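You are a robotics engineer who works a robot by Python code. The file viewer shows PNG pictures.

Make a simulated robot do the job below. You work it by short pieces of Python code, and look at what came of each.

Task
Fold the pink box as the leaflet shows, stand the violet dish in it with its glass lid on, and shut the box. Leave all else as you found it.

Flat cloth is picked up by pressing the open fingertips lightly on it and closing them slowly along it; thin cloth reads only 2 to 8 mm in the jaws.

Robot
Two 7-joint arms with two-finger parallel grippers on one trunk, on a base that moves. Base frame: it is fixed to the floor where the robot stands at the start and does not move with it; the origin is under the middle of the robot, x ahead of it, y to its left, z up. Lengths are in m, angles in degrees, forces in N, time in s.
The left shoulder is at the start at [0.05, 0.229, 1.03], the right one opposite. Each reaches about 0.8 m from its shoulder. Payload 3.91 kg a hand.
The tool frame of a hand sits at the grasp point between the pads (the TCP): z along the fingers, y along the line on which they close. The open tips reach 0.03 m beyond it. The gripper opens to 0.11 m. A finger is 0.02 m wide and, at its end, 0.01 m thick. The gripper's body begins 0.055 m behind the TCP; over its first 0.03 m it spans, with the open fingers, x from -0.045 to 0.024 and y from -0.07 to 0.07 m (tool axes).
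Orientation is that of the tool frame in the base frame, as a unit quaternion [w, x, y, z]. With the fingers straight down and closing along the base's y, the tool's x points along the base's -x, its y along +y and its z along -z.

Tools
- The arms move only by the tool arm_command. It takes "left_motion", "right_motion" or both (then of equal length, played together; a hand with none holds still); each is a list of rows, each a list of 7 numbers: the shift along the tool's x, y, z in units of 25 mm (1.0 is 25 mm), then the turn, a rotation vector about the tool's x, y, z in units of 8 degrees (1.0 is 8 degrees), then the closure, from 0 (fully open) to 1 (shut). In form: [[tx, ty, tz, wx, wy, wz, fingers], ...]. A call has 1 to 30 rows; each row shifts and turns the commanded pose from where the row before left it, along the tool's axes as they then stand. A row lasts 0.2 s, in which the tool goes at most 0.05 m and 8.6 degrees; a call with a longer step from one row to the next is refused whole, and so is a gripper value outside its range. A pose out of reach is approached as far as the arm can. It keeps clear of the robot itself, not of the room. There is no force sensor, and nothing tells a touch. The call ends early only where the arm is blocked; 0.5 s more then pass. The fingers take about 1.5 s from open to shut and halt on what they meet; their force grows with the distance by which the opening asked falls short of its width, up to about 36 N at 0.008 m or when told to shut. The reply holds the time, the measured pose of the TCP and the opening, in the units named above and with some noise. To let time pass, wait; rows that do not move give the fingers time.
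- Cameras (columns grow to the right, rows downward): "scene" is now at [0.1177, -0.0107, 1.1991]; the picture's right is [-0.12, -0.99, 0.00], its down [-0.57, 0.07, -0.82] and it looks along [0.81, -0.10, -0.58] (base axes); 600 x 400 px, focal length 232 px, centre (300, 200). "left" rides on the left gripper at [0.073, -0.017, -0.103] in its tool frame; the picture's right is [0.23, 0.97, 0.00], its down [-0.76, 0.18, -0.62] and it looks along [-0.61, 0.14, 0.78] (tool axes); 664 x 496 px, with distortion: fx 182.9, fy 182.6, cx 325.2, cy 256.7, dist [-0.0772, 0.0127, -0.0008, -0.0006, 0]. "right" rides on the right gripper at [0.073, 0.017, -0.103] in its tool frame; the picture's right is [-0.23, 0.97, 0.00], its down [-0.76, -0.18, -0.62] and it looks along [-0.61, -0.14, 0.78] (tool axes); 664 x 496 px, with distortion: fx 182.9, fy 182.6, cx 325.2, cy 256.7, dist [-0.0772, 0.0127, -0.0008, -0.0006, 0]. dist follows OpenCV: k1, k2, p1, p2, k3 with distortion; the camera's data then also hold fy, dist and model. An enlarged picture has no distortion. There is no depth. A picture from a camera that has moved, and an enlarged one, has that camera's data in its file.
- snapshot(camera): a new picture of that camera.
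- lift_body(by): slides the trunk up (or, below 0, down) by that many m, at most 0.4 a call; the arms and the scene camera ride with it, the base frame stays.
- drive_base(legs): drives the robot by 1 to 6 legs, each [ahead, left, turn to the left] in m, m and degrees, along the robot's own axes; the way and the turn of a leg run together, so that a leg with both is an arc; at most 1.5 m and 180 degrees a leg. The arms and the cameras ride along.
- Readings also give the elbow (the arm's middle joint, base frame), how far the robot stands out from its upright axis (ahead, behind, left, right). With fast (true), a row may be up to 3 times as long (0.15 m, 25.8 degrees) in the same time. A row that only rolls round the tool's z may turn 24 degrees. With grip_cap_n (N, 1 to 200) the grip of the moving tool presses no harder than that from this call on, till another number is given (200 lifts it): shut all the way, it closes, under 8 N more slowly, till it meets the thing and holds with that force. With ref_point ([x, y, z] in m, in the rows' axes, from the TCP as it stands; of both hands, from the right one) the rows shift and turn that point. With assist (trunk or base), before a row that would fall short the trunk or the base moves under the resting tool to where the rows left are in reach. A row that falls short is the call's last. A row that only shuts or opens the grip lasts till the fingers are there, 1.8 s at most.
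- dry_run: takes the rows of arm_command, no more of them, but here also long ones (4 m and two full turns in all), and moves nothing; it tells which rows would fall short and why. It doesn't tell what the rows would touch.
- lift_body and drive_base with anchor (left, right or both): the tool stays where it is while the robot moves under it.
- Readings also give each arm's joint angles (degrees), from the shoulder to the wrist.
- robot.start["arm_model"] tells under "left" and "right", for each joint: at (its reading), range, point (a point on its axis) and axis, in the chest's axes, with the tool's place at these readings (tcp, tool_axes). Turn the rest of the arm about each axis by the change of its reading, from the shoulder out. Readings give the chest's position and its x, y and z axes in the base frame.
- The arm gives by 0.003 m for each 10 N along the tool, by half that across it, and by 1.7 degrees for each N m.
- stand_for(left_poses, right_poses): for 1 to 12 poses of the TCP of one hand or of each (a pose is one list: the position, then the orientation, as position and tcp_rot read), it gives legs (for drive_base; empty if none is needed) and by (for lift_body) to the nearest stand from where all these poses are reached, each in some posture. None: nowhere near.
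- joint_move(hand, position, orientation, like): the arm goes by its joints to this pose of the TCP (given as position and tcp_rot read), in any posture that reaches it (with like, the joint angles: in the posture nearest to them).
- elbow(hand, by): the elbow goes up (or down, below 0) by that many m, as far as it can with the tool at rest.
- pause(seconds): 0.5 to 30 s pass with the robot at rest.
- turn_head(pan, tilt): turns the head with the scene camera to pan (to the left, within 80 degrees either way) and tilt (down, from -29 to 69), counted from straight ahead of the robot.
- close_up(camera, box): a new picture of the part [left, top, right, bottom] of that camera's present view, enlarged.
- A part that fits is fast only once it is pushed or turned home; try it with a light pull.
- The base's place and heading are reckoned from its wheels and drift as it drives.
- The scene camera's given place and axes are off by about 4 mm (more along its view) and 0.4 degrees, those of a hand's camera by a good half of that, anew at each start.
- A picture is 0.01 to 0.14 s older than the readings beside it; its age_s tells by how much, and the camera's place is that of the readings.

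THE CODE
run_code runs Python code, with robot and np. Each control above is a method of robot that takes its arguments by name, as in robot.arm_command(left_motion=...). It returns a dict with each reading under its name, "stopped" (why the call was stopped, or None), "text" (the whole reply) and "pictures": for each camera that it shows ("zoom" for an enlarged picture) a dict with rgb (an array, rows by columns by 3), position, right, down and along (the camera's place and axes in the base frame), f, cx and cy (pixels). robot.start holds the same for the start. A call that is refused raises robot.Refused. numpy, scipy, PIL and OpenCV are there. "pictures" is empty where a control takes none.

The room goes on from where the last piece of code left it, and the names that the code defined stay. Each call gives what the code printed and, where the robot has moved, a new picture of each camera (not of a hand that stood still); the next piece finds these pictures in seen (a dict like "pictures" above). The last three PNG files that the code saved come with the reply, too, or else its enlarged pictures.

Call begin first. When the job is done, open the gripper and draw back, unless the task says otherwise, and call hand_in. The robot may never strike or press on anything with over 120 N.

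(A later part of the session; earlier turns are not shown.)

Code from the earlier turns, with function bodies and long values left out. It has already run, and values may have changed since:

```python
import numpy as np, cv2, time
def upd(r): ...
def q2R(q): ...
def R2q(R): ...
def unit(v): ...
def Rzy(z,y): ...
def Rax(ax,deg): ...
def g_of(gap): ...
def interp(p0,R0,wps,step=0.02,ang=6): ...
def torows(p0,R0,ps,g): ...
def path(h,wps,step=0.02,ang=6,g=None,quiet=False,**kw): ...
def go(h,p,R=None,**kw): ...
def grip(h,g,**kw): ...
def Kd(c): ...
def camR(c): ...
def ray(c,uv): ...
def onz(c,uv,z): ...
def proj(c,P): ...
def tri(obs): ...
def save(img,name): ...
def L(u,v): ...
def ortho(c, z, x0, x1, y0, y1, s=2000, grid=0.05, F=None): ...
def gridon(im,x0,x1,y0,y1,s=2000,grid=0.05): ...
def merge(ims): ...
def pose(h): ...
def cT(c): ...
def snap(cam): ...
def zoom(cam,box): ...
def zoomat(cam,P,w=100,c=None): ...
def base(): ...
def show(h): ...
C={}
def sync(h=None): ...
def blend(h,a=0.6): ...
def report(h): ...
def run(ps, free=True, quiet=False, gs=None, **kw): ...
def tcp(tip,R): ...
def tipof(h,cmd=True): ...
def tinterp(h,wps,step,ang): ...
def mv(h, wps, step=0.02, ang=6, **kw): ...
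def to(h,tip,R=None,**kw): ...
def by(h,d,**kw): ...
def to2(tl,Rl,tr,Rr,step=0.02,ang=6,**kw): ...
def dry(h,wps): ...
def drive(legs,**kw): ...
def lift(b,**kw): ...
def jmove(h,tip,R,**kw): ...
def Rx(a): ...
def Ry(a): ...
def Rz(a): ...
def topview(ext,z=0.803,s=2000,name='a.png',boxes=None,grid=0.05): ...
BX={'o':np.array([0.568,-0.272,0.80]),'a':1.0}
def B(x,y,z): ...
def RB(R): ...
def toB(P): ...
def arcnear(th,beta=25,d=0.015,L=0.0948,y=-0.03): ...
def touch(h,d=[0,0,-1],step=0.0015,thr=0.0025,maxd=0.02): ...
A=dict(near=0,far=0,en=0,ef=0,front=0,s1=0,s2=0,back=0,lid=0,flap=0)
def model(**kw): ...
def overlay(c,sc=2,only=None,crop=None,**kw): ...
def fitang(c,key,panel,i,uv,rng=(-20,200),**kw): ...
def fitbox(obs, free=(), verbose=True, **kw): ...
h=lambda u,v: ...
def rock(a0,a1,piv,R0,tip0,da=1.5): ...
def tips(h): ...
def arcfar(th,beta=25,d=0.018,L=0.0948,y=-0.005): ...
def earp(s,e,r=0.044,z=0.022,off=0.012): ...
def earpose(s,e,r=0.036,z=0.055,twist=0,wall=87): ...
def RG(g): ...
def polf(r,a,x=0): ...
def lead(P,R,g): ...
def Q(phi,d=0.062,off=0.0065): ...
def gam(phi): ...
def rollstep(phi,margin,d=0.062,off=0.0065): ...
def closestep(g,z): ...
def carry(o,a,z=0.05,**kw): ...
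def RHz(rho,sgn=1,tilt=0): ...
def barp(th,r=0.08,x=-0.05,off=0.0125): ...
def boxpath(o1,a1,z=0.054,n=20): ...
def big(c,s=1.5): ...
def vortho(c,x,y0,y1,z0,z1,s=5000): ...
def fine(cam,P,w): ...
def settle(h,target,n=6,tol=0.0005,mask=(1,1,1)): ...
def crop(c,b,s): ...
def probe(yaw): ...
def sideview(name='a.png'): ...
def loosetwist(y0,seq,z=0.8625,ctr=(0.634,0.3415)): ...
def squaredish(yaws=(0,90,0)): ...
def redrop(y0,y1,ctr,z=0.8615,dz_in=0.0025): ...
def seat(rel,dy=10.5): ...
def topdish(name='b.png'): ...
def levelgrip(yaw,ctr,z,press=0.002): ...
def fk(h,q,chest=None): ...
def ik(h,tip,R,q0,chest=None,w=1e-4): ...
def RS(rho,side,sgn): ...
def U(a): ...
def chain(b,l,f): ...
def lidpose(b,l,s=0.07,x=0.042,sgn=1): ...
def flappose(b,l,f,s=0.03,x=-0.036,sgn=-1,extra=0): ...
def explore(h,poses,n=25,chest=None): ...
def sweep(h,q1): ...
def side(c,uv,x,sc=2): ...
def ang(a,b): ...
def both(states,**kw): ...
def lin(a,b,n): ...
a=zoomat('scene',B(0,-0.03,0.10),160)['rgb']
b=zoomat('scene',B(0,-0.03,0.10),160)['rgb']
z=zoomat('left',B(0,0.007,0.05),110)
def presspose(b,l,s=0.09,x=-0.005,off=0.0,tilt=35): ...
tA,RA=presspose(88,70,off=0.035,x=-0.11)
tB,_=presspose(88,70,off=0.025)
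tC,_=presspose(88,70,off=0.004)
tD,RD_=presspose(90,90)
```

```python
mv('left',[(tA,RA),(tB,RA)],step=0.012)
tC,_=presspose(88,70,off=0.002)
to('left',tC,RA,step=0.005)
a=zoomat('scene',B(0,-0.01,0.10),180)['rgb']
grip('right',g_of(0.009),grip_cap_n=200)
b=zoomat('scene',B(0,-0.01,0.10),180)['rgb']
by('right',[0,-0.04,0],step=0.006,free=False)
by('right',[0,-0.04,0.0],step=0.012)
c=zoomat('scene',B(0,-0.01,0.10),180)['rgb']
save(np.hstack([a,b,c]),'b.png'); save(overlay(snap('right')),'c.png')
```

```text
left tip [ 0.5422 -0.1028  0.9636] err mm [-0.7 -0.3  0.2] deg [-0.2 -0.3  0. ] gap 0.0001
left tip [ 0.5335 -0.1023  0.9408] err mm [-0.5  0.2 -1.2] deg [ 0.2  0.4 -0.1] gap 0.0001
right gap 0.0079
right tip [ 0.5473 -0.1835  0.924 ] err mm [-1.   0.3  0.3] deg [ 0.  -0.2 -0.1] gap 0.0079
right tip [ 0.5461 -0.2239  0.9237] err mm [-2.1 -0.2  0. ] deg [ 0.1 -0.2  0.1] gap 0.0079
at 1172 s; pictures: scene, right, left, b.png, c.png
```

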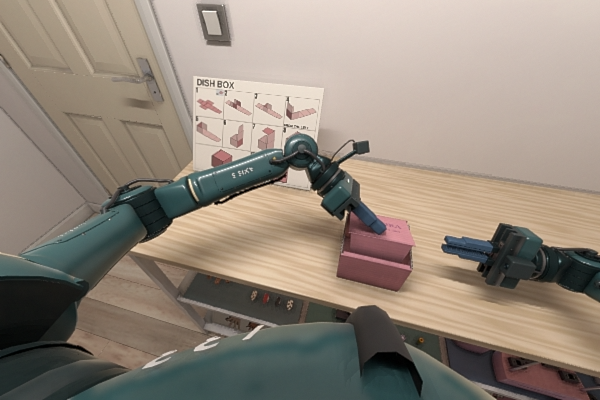

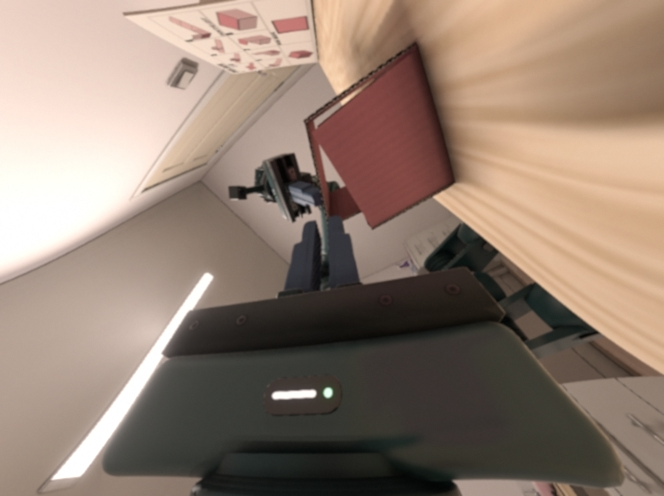

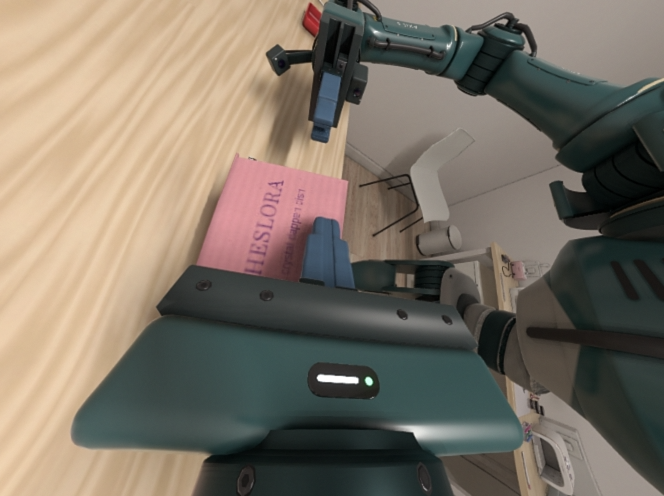

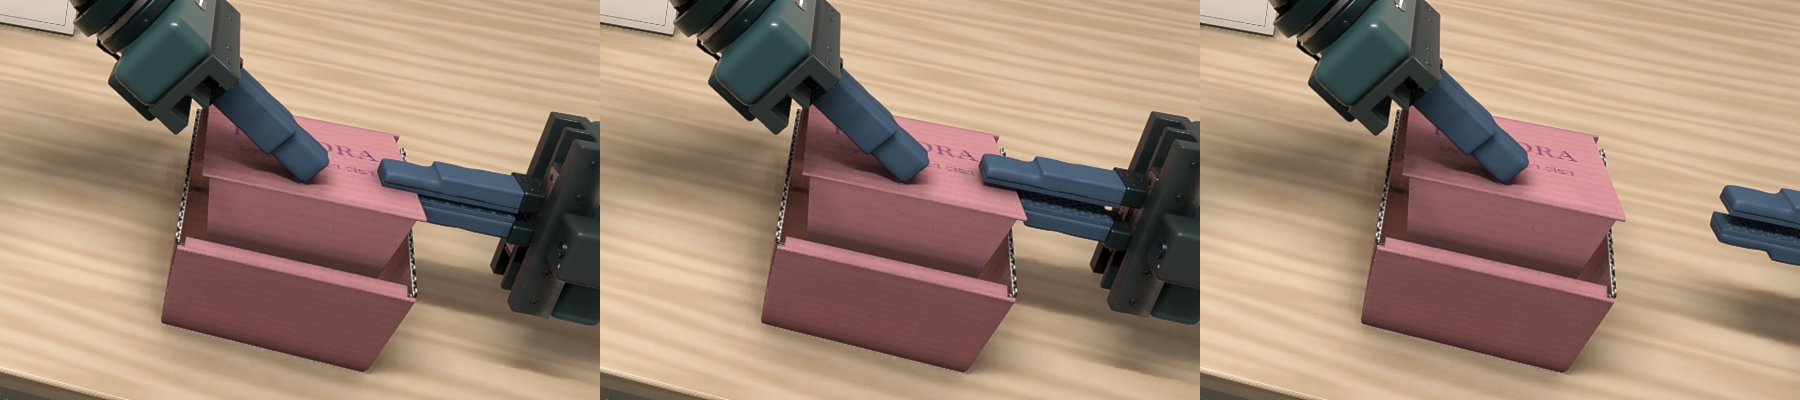

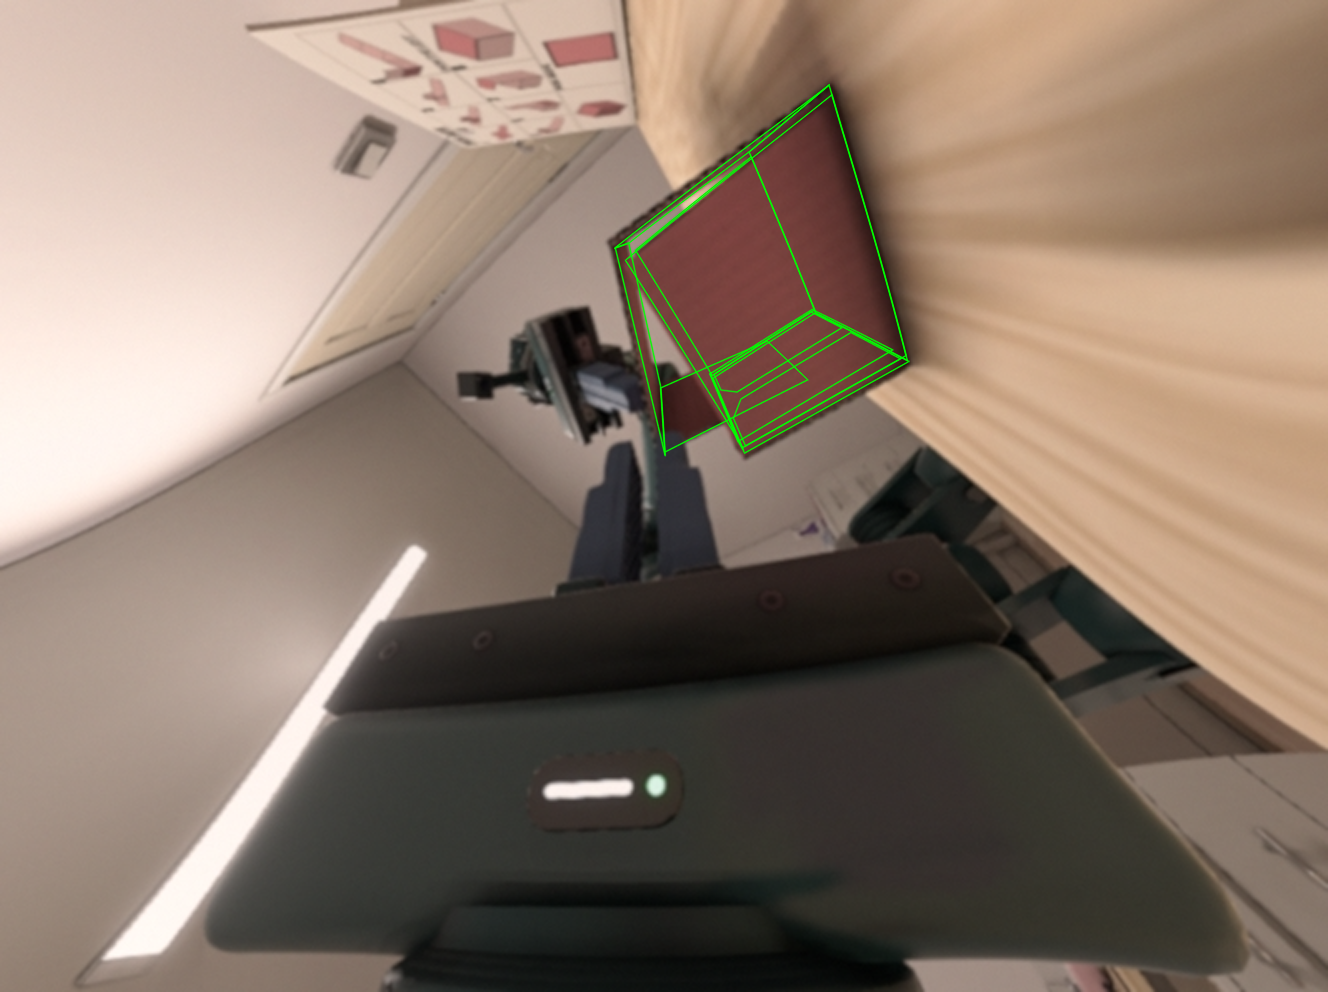

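```python
BX['o']=np.array([0.549,-0.1018,0.8])
mv('left',[presspose(b,l,off=0.0) for b,l,_ in lin((88,70,0),(90.5,84,0),14)],free=False)
A.update(back=90,lid=85,flap=93)
save(zoomat('scene',B(0,-0.01,0.08),160)['rgb'],'b.png'); save(overlay(zoomat('right',B(0.06,0,0.06),260)),'c.png')
```

```text
left tip [ 0.5187 -0.103   0.9158] err mm [-0.4 -0.5  0. ] deg [-0.2 -0.2  0. ] gap 0.0001
at 1175 s; pictures: scene, left, b.png, c.png
```

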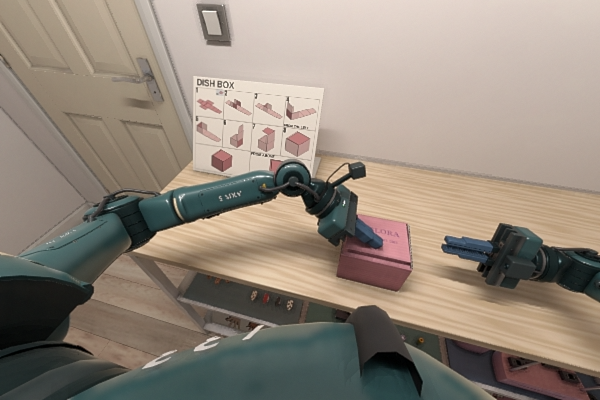

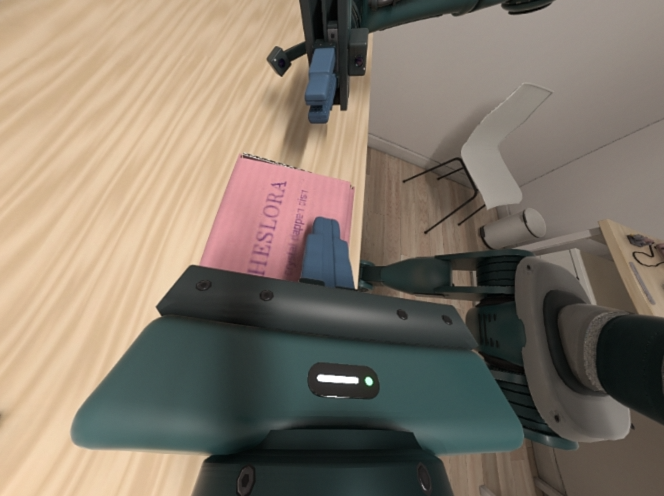

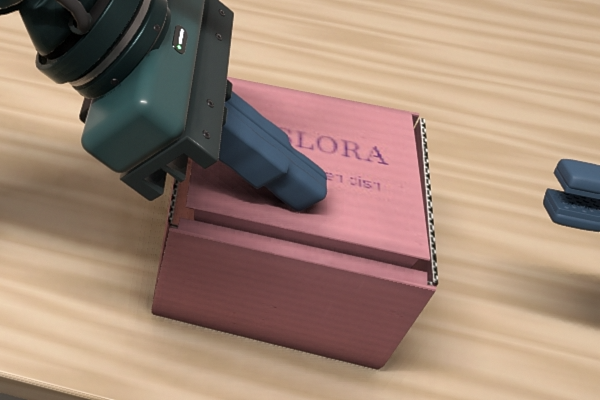

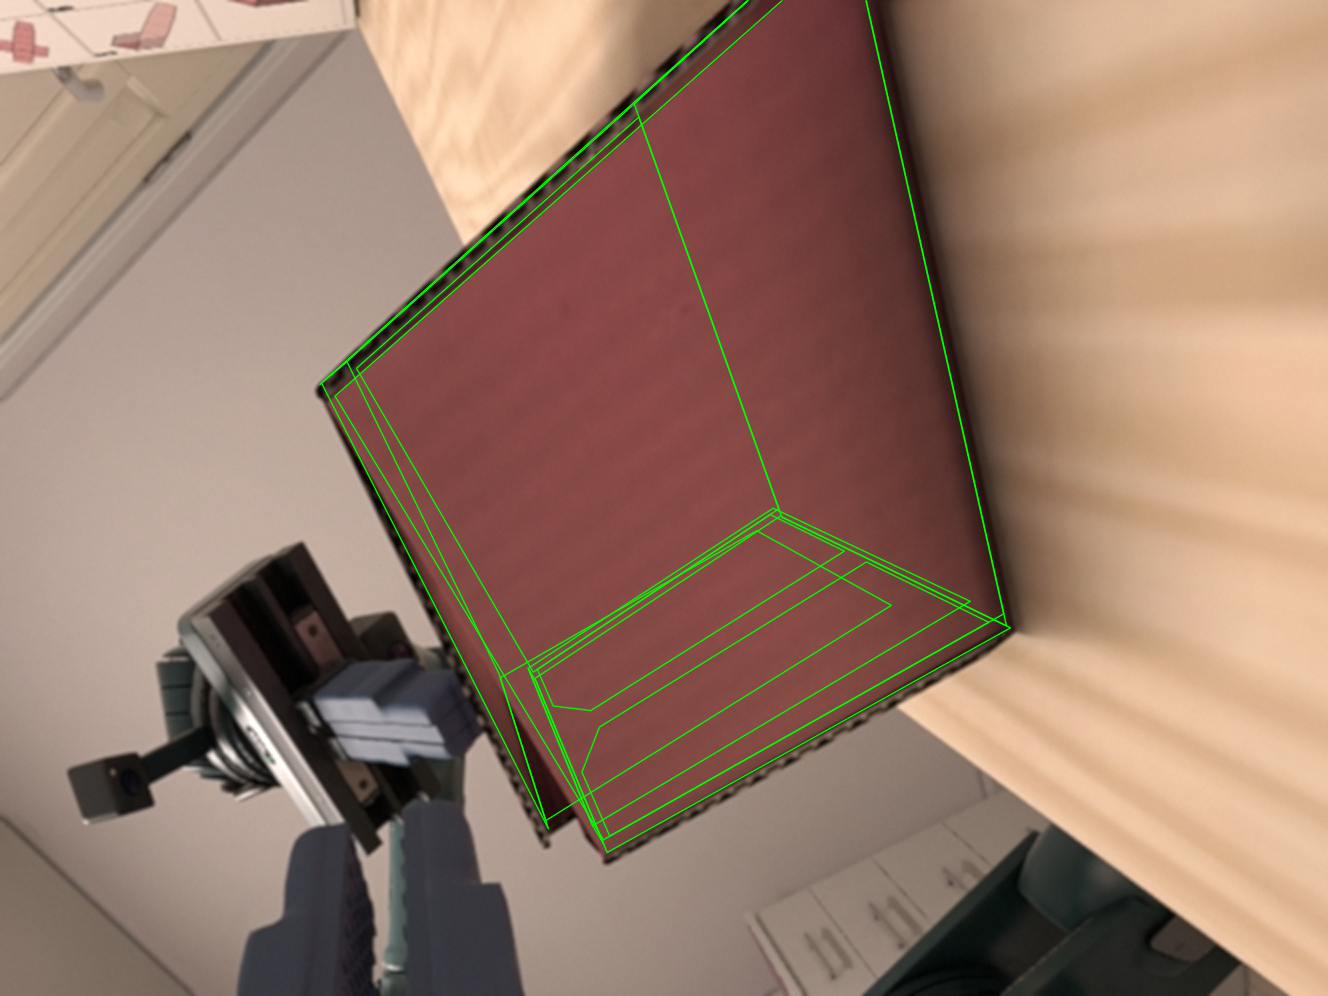

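```python
tD,RD_=presspose(90.5,89.5); print(tD)
to('left',tipof('left')+[0,0,-0.003],RD_,step=0.001,ang=1.5,free=False)
for i in range(16):
    by('left',[0,0,-0.001],free=False,quiet=True)
    m=tipof('left',False); e=(m-tipof('left'))[2]
    print(np.round(m,4),round(e*1000,1))
    if e>0.0035: break
A.update(back=90,lid=90,flap=90)
save(zoomat('scene',B(0,-0.01,0.08),160)['rgb'],'b.png'); save(overlay(zoomat('right',B(0.06,0,0.06),260),only=['lid','back']),'c.png')
```

```text
[ 0.5177 -0.1025  0.9072]
left tip [ 0.5187 -0.103   0.9134] err mm [-0.5 -0.5  0.5] deg [-0.2 -0.3  0.3] gap 0.0001
[ 0.519  -0.1025  0.911 ] -0.7
[ 0.5203 -0.1042  0.9091] -1.7
[ 0.5194 -0.1021  0.9099] 0.1
[ 0.5201 -0.1037  0.908 ] -0.8
[ 0.5191 -0.1044  0.9078] -0.0
[ 0.5215 -0.1028  0.9076] 0.8
[ 0.5214 -0.1029  0.9072] 1.4
[ 0.5203 -0.1041  0.908 ] 3.3
[ 0.5186 -0.1039  0.9066] 2.9
[ 0.5187 -0.1041  0.9065] 3.7
at 1181 s; pictures: scene, left, b.png, c.png
```

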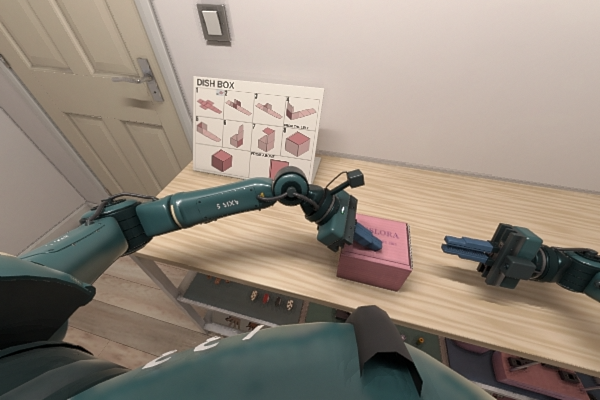

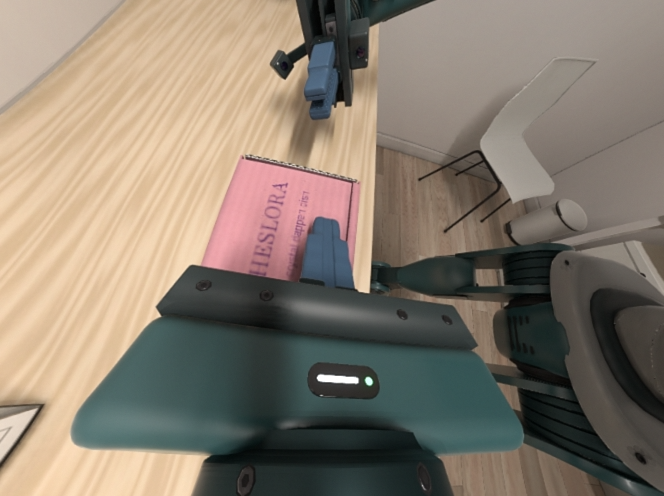

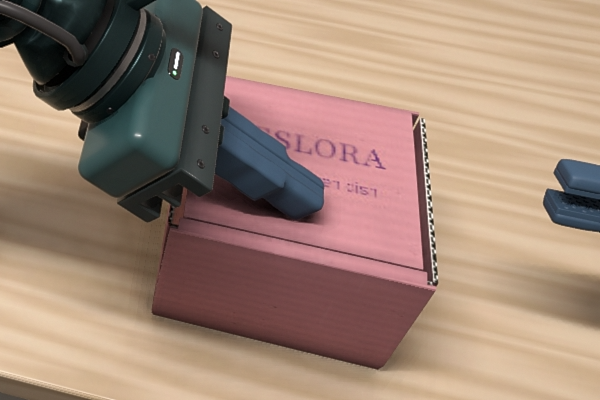

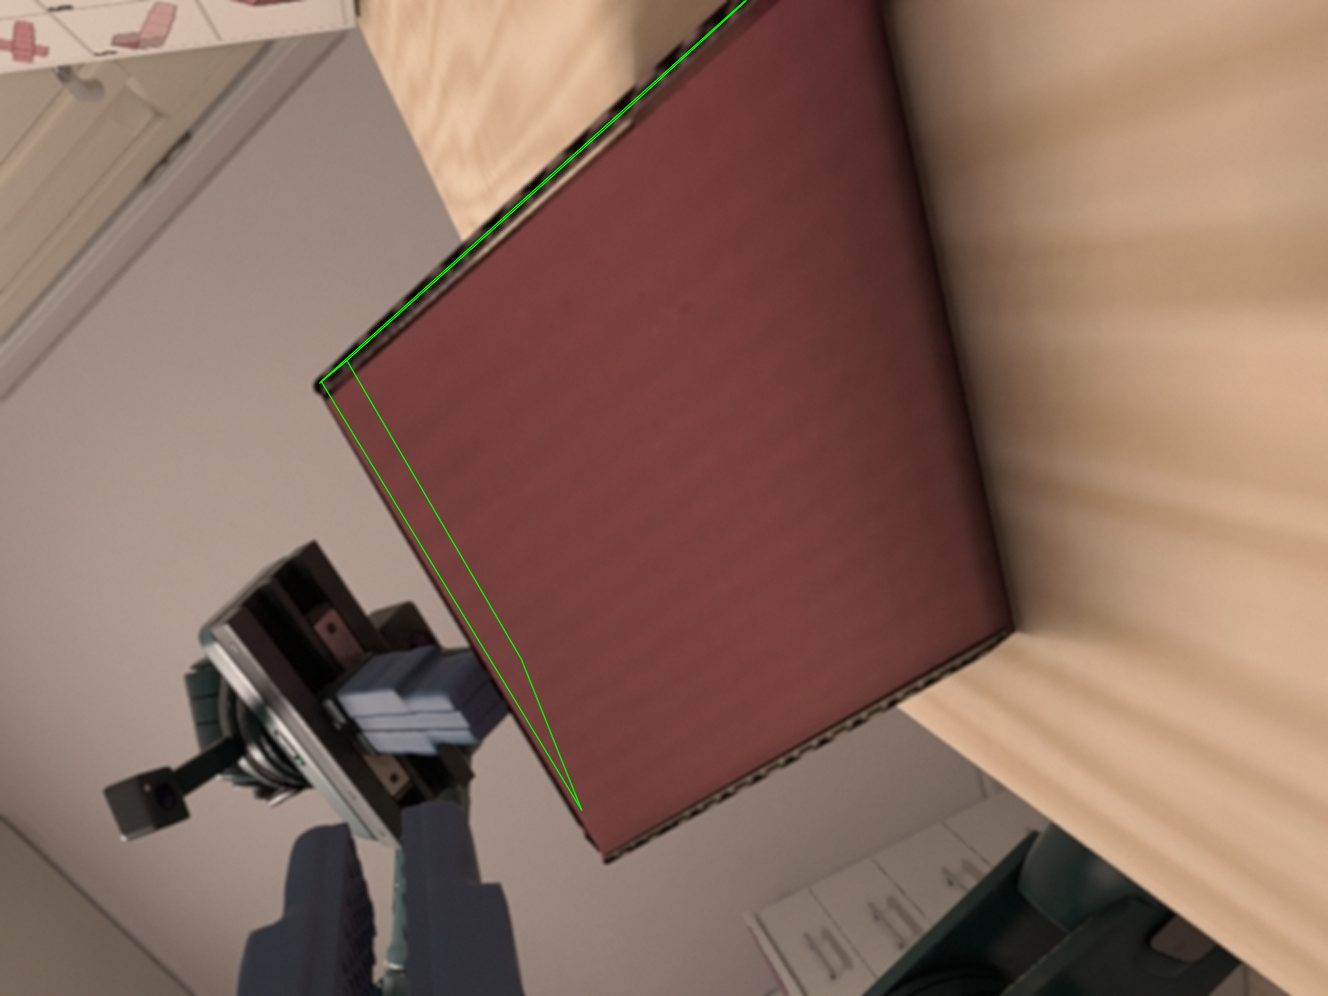

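```python
upd(robot.pause(seconds=30)); report('left')
ims=[]
for d_ in (0.004,0.004,0.006):
    by('left',[0,0,d_],step=0.001,free=False)
    ims.append(zoomat('scene',B(0,-0.01,0.08),160)['rgb'])
upd(robot.pause(seconds=5))
ims.append(zoomat('scene',B(0,-0.01,0.08),160)['rgb'])
save(np.vstack([np.hstack(ims[:2]),np.hstack(ims[2:])]),'b.png'); save(overlay(zoomat('right',B(0.06,0,0.06),260),only=['lid','back']),'c.png')
```

```text
left tip [ 0.5201 -0.1036  0.9058] err mm [ 1.  -1.   2.8] deg [-0.5 -0.2  0.2] gap 0.0001
left tip [ 0.5183 -0.1024  0.9064] err mm [-0.7  0.1 -0.5] deg [-0.1 -0.1  0. ] gap 0.0001
left tip [ 0.5191 -0.1026  0.9098] err mm [-0.1 -0.1 -1.1] deg [-0.1 -0.2  0.2] gap 0.0001
left tip [ 0.5184 -0.1028  0.9172] err mm [-0.8 -0.3  0.4] deg [-0.1 -0.2  0.3] gap 0.0001
at 1219 s; pictures: scene, left, b.png, c.png
```

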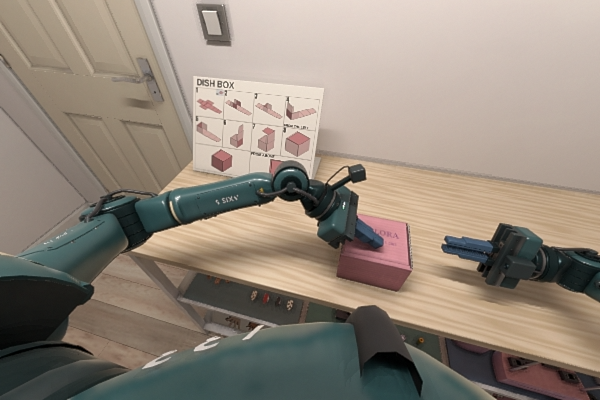

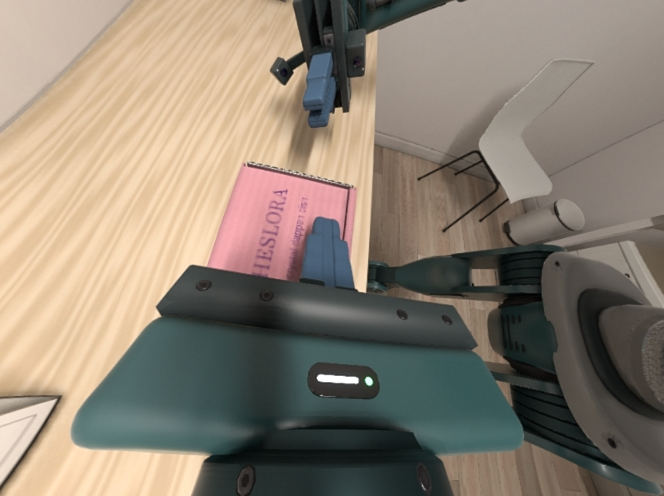

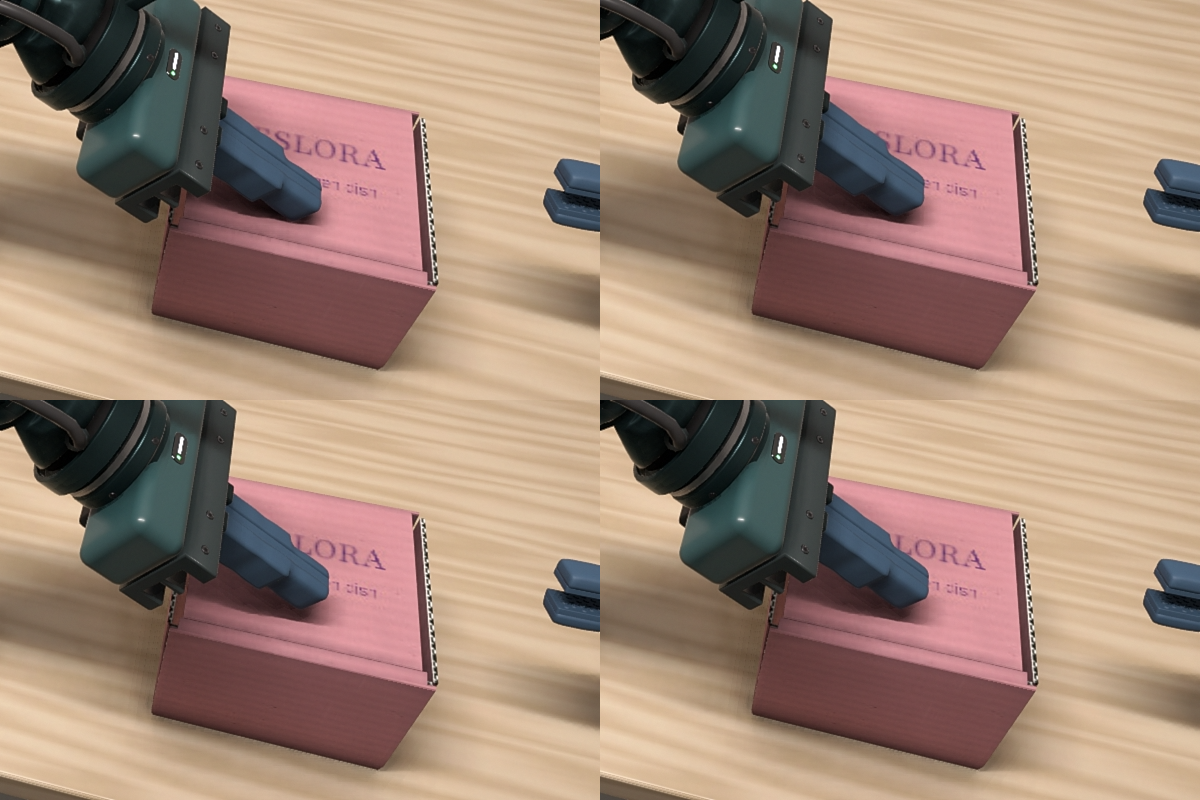

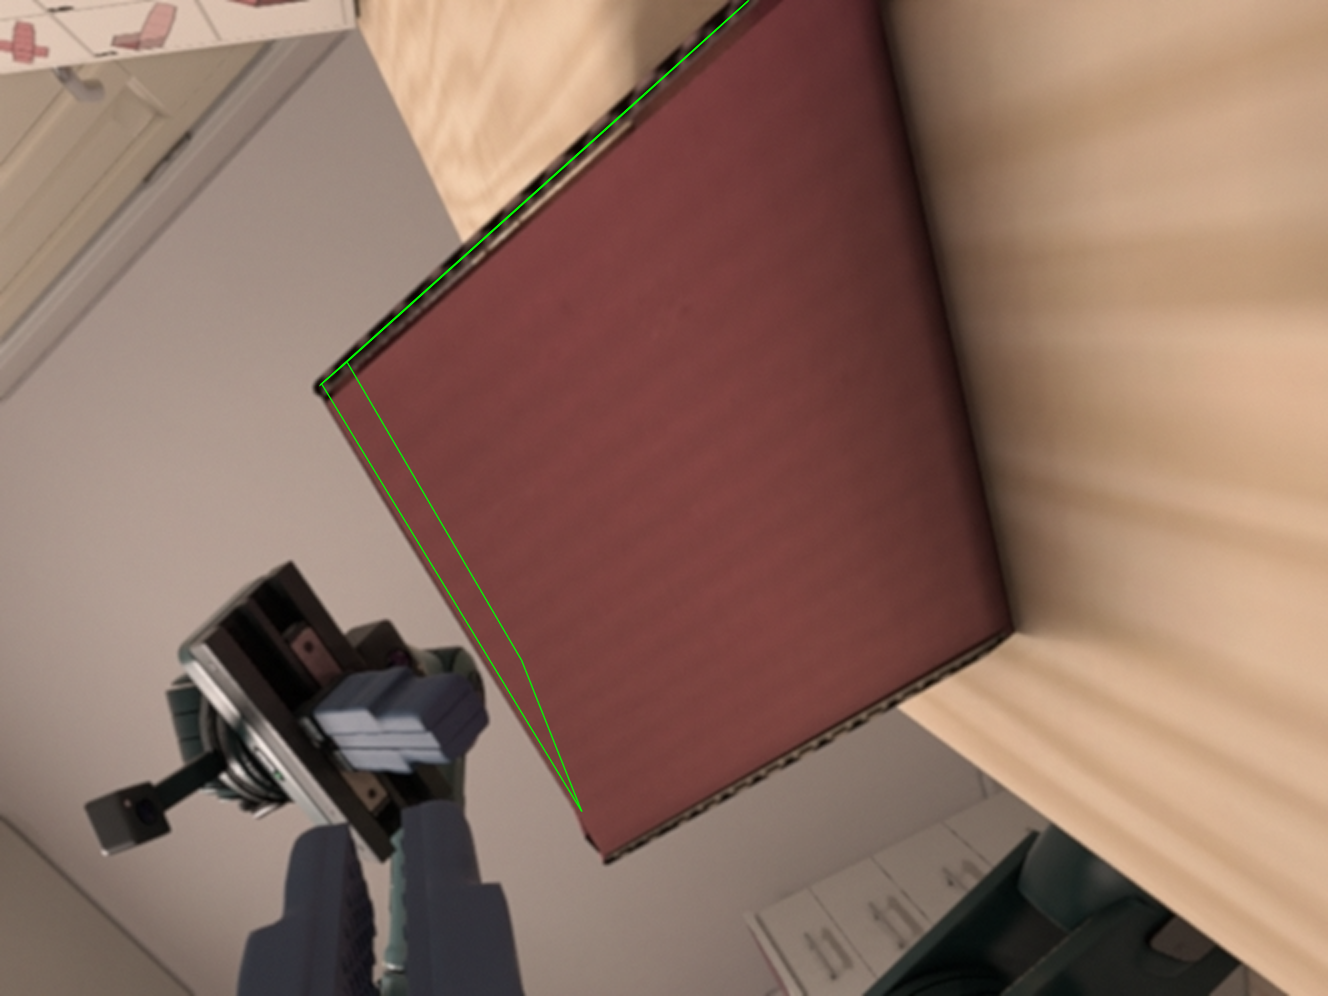

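```python
by('left',[0.02,0.03,0.06],step=0.012)
grip('left',0.0)
upd(robot.pause(seconds=30))
z1=zoomat('left',B(0,0,0.098),210)
z2=zoomat('scene',B(0,0,0.06),140)
z3=zoomat('right',B(0.06,0,0.05),280)
e=(0.47,0.63,-0.185,-0.02)
save(gridon(ortho(z1,0.898,*e,s=5000),*e,s=5000,grid=0.02),'a.png')
save(overlay(z2),'b.png'); save(z3['rgb'],'c.png')
```

```text
left tip [ 0.5382 -0.0729  0.9776] err mm [-0.9 -0.4  0.8] deg [ 0.  -0.2  0.1] gap 0.0001
left gap 0.1099
at 1253 s; pictures: scene, left, a.png, b.png, c.png
```

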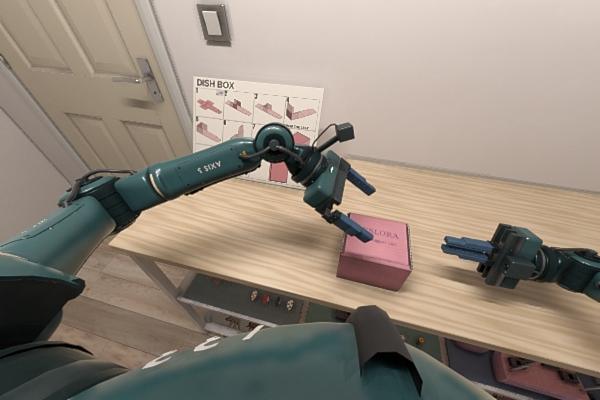

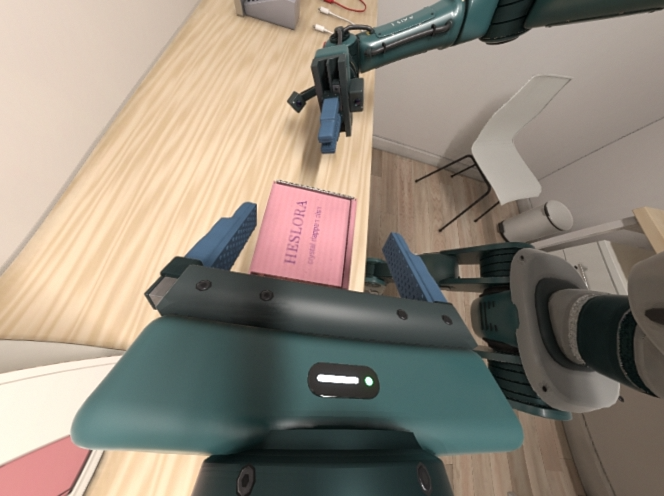

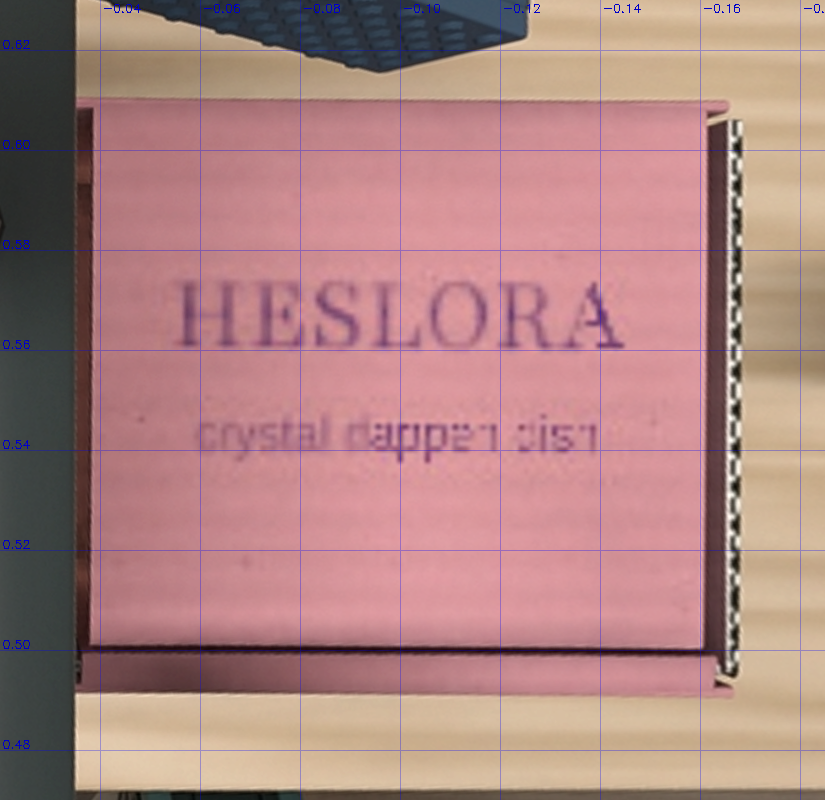

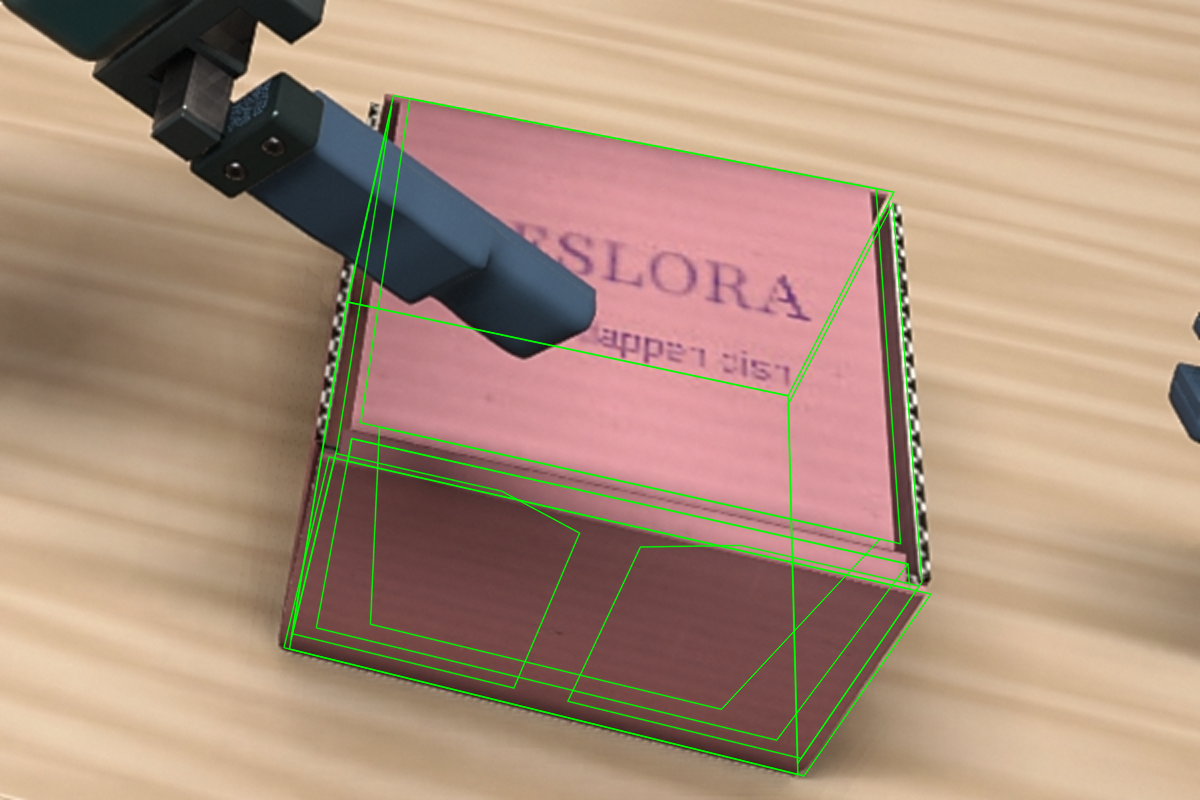

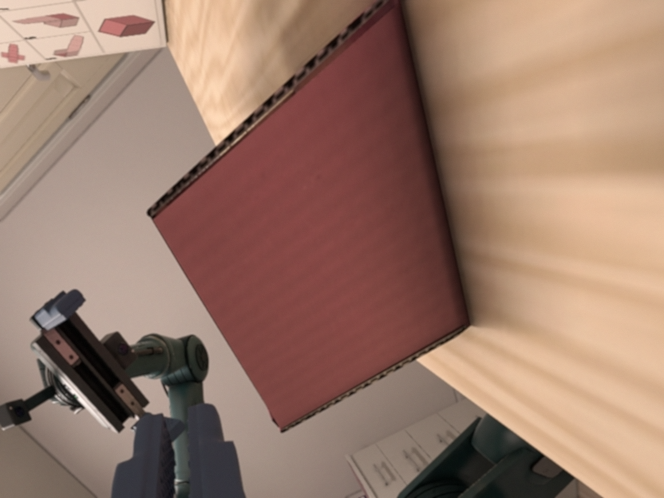

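```python
by('right',[-0.03,-0.07,0.08],step=0.015)
grip('right',0.0,grip_cap_n=200)
tl=tipof('left')+[-0.08,0.25,0.06]; tr=tipof('right')+[-0.08,-0.06,0.04]
r=dry('left',[(tl,C['left'][1])]); r=dry('right',[(tr,C['right'][1])])
to2(tl,C['left'][1],tr,C['right'][1],step=0.015)
upd(robot.pause(seconds=15))
save(zoomat('scene',B(0,0,0.06),140)['rgb'],'b.png')
upd(robot.turn_head(pan=-30,tilt=40)); a=snap('scene')['rgb']
upd(robot.turn_head(pan=10,tilt=45)); save(a,'a.png')
```

```text
right tip [ 0.5175 -0.2949  1.0032] err mm [ 0.6 -1.  -0.5] deg [ 0.  -0.1  0. ] gap 0.0079
right gap 0.1097
left every row is in reach
right every row is in reach
left tip [0.4556 0.1787 1.0383] err mm [-3.   1.5  0.9] deg [-0.2 -0.2  0.2] gap 0.1099
right tip [ 0.4381 -0.3531  1.0455] err mm [0.9 1.4 2.1] deg [ 0. -0.  0.] gap 0.1097
at 1278 s; pictures: scene, right, left, b.png, a.png
```

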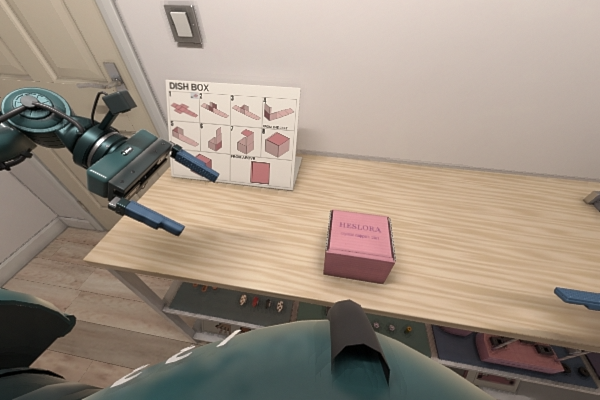

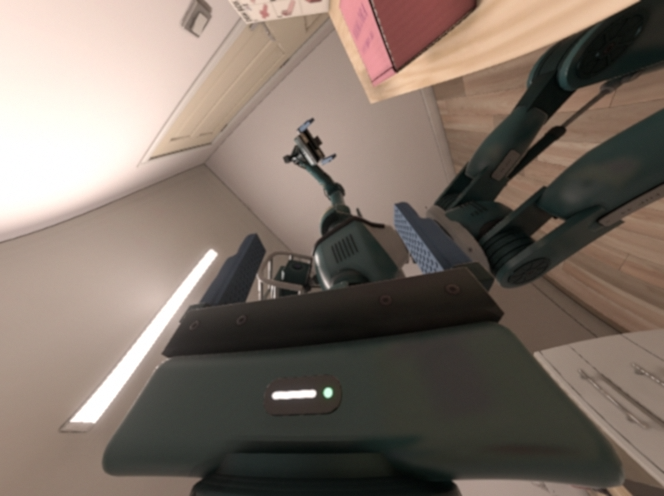

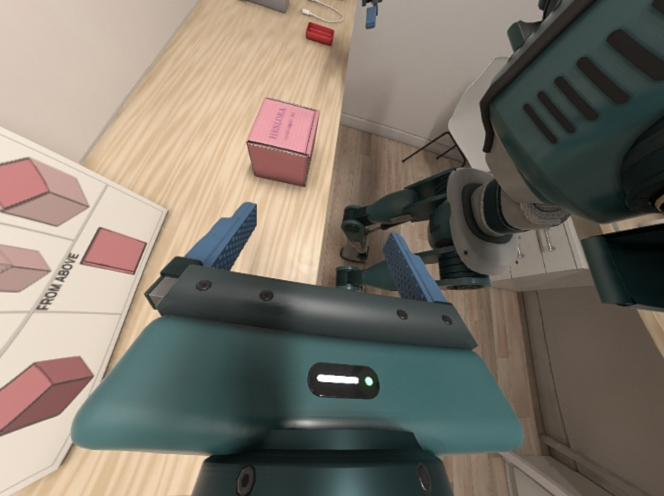

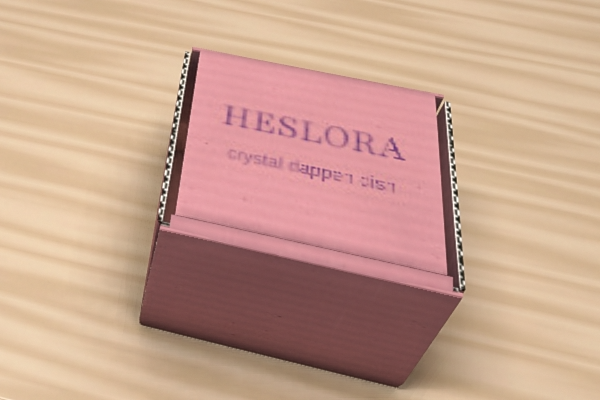

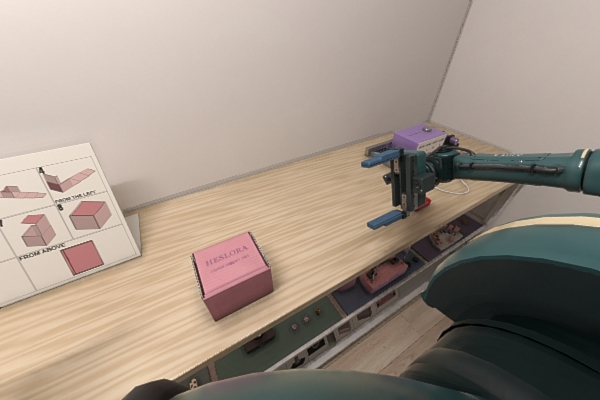

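Request:
hand_in()

```text
Handed in.
```

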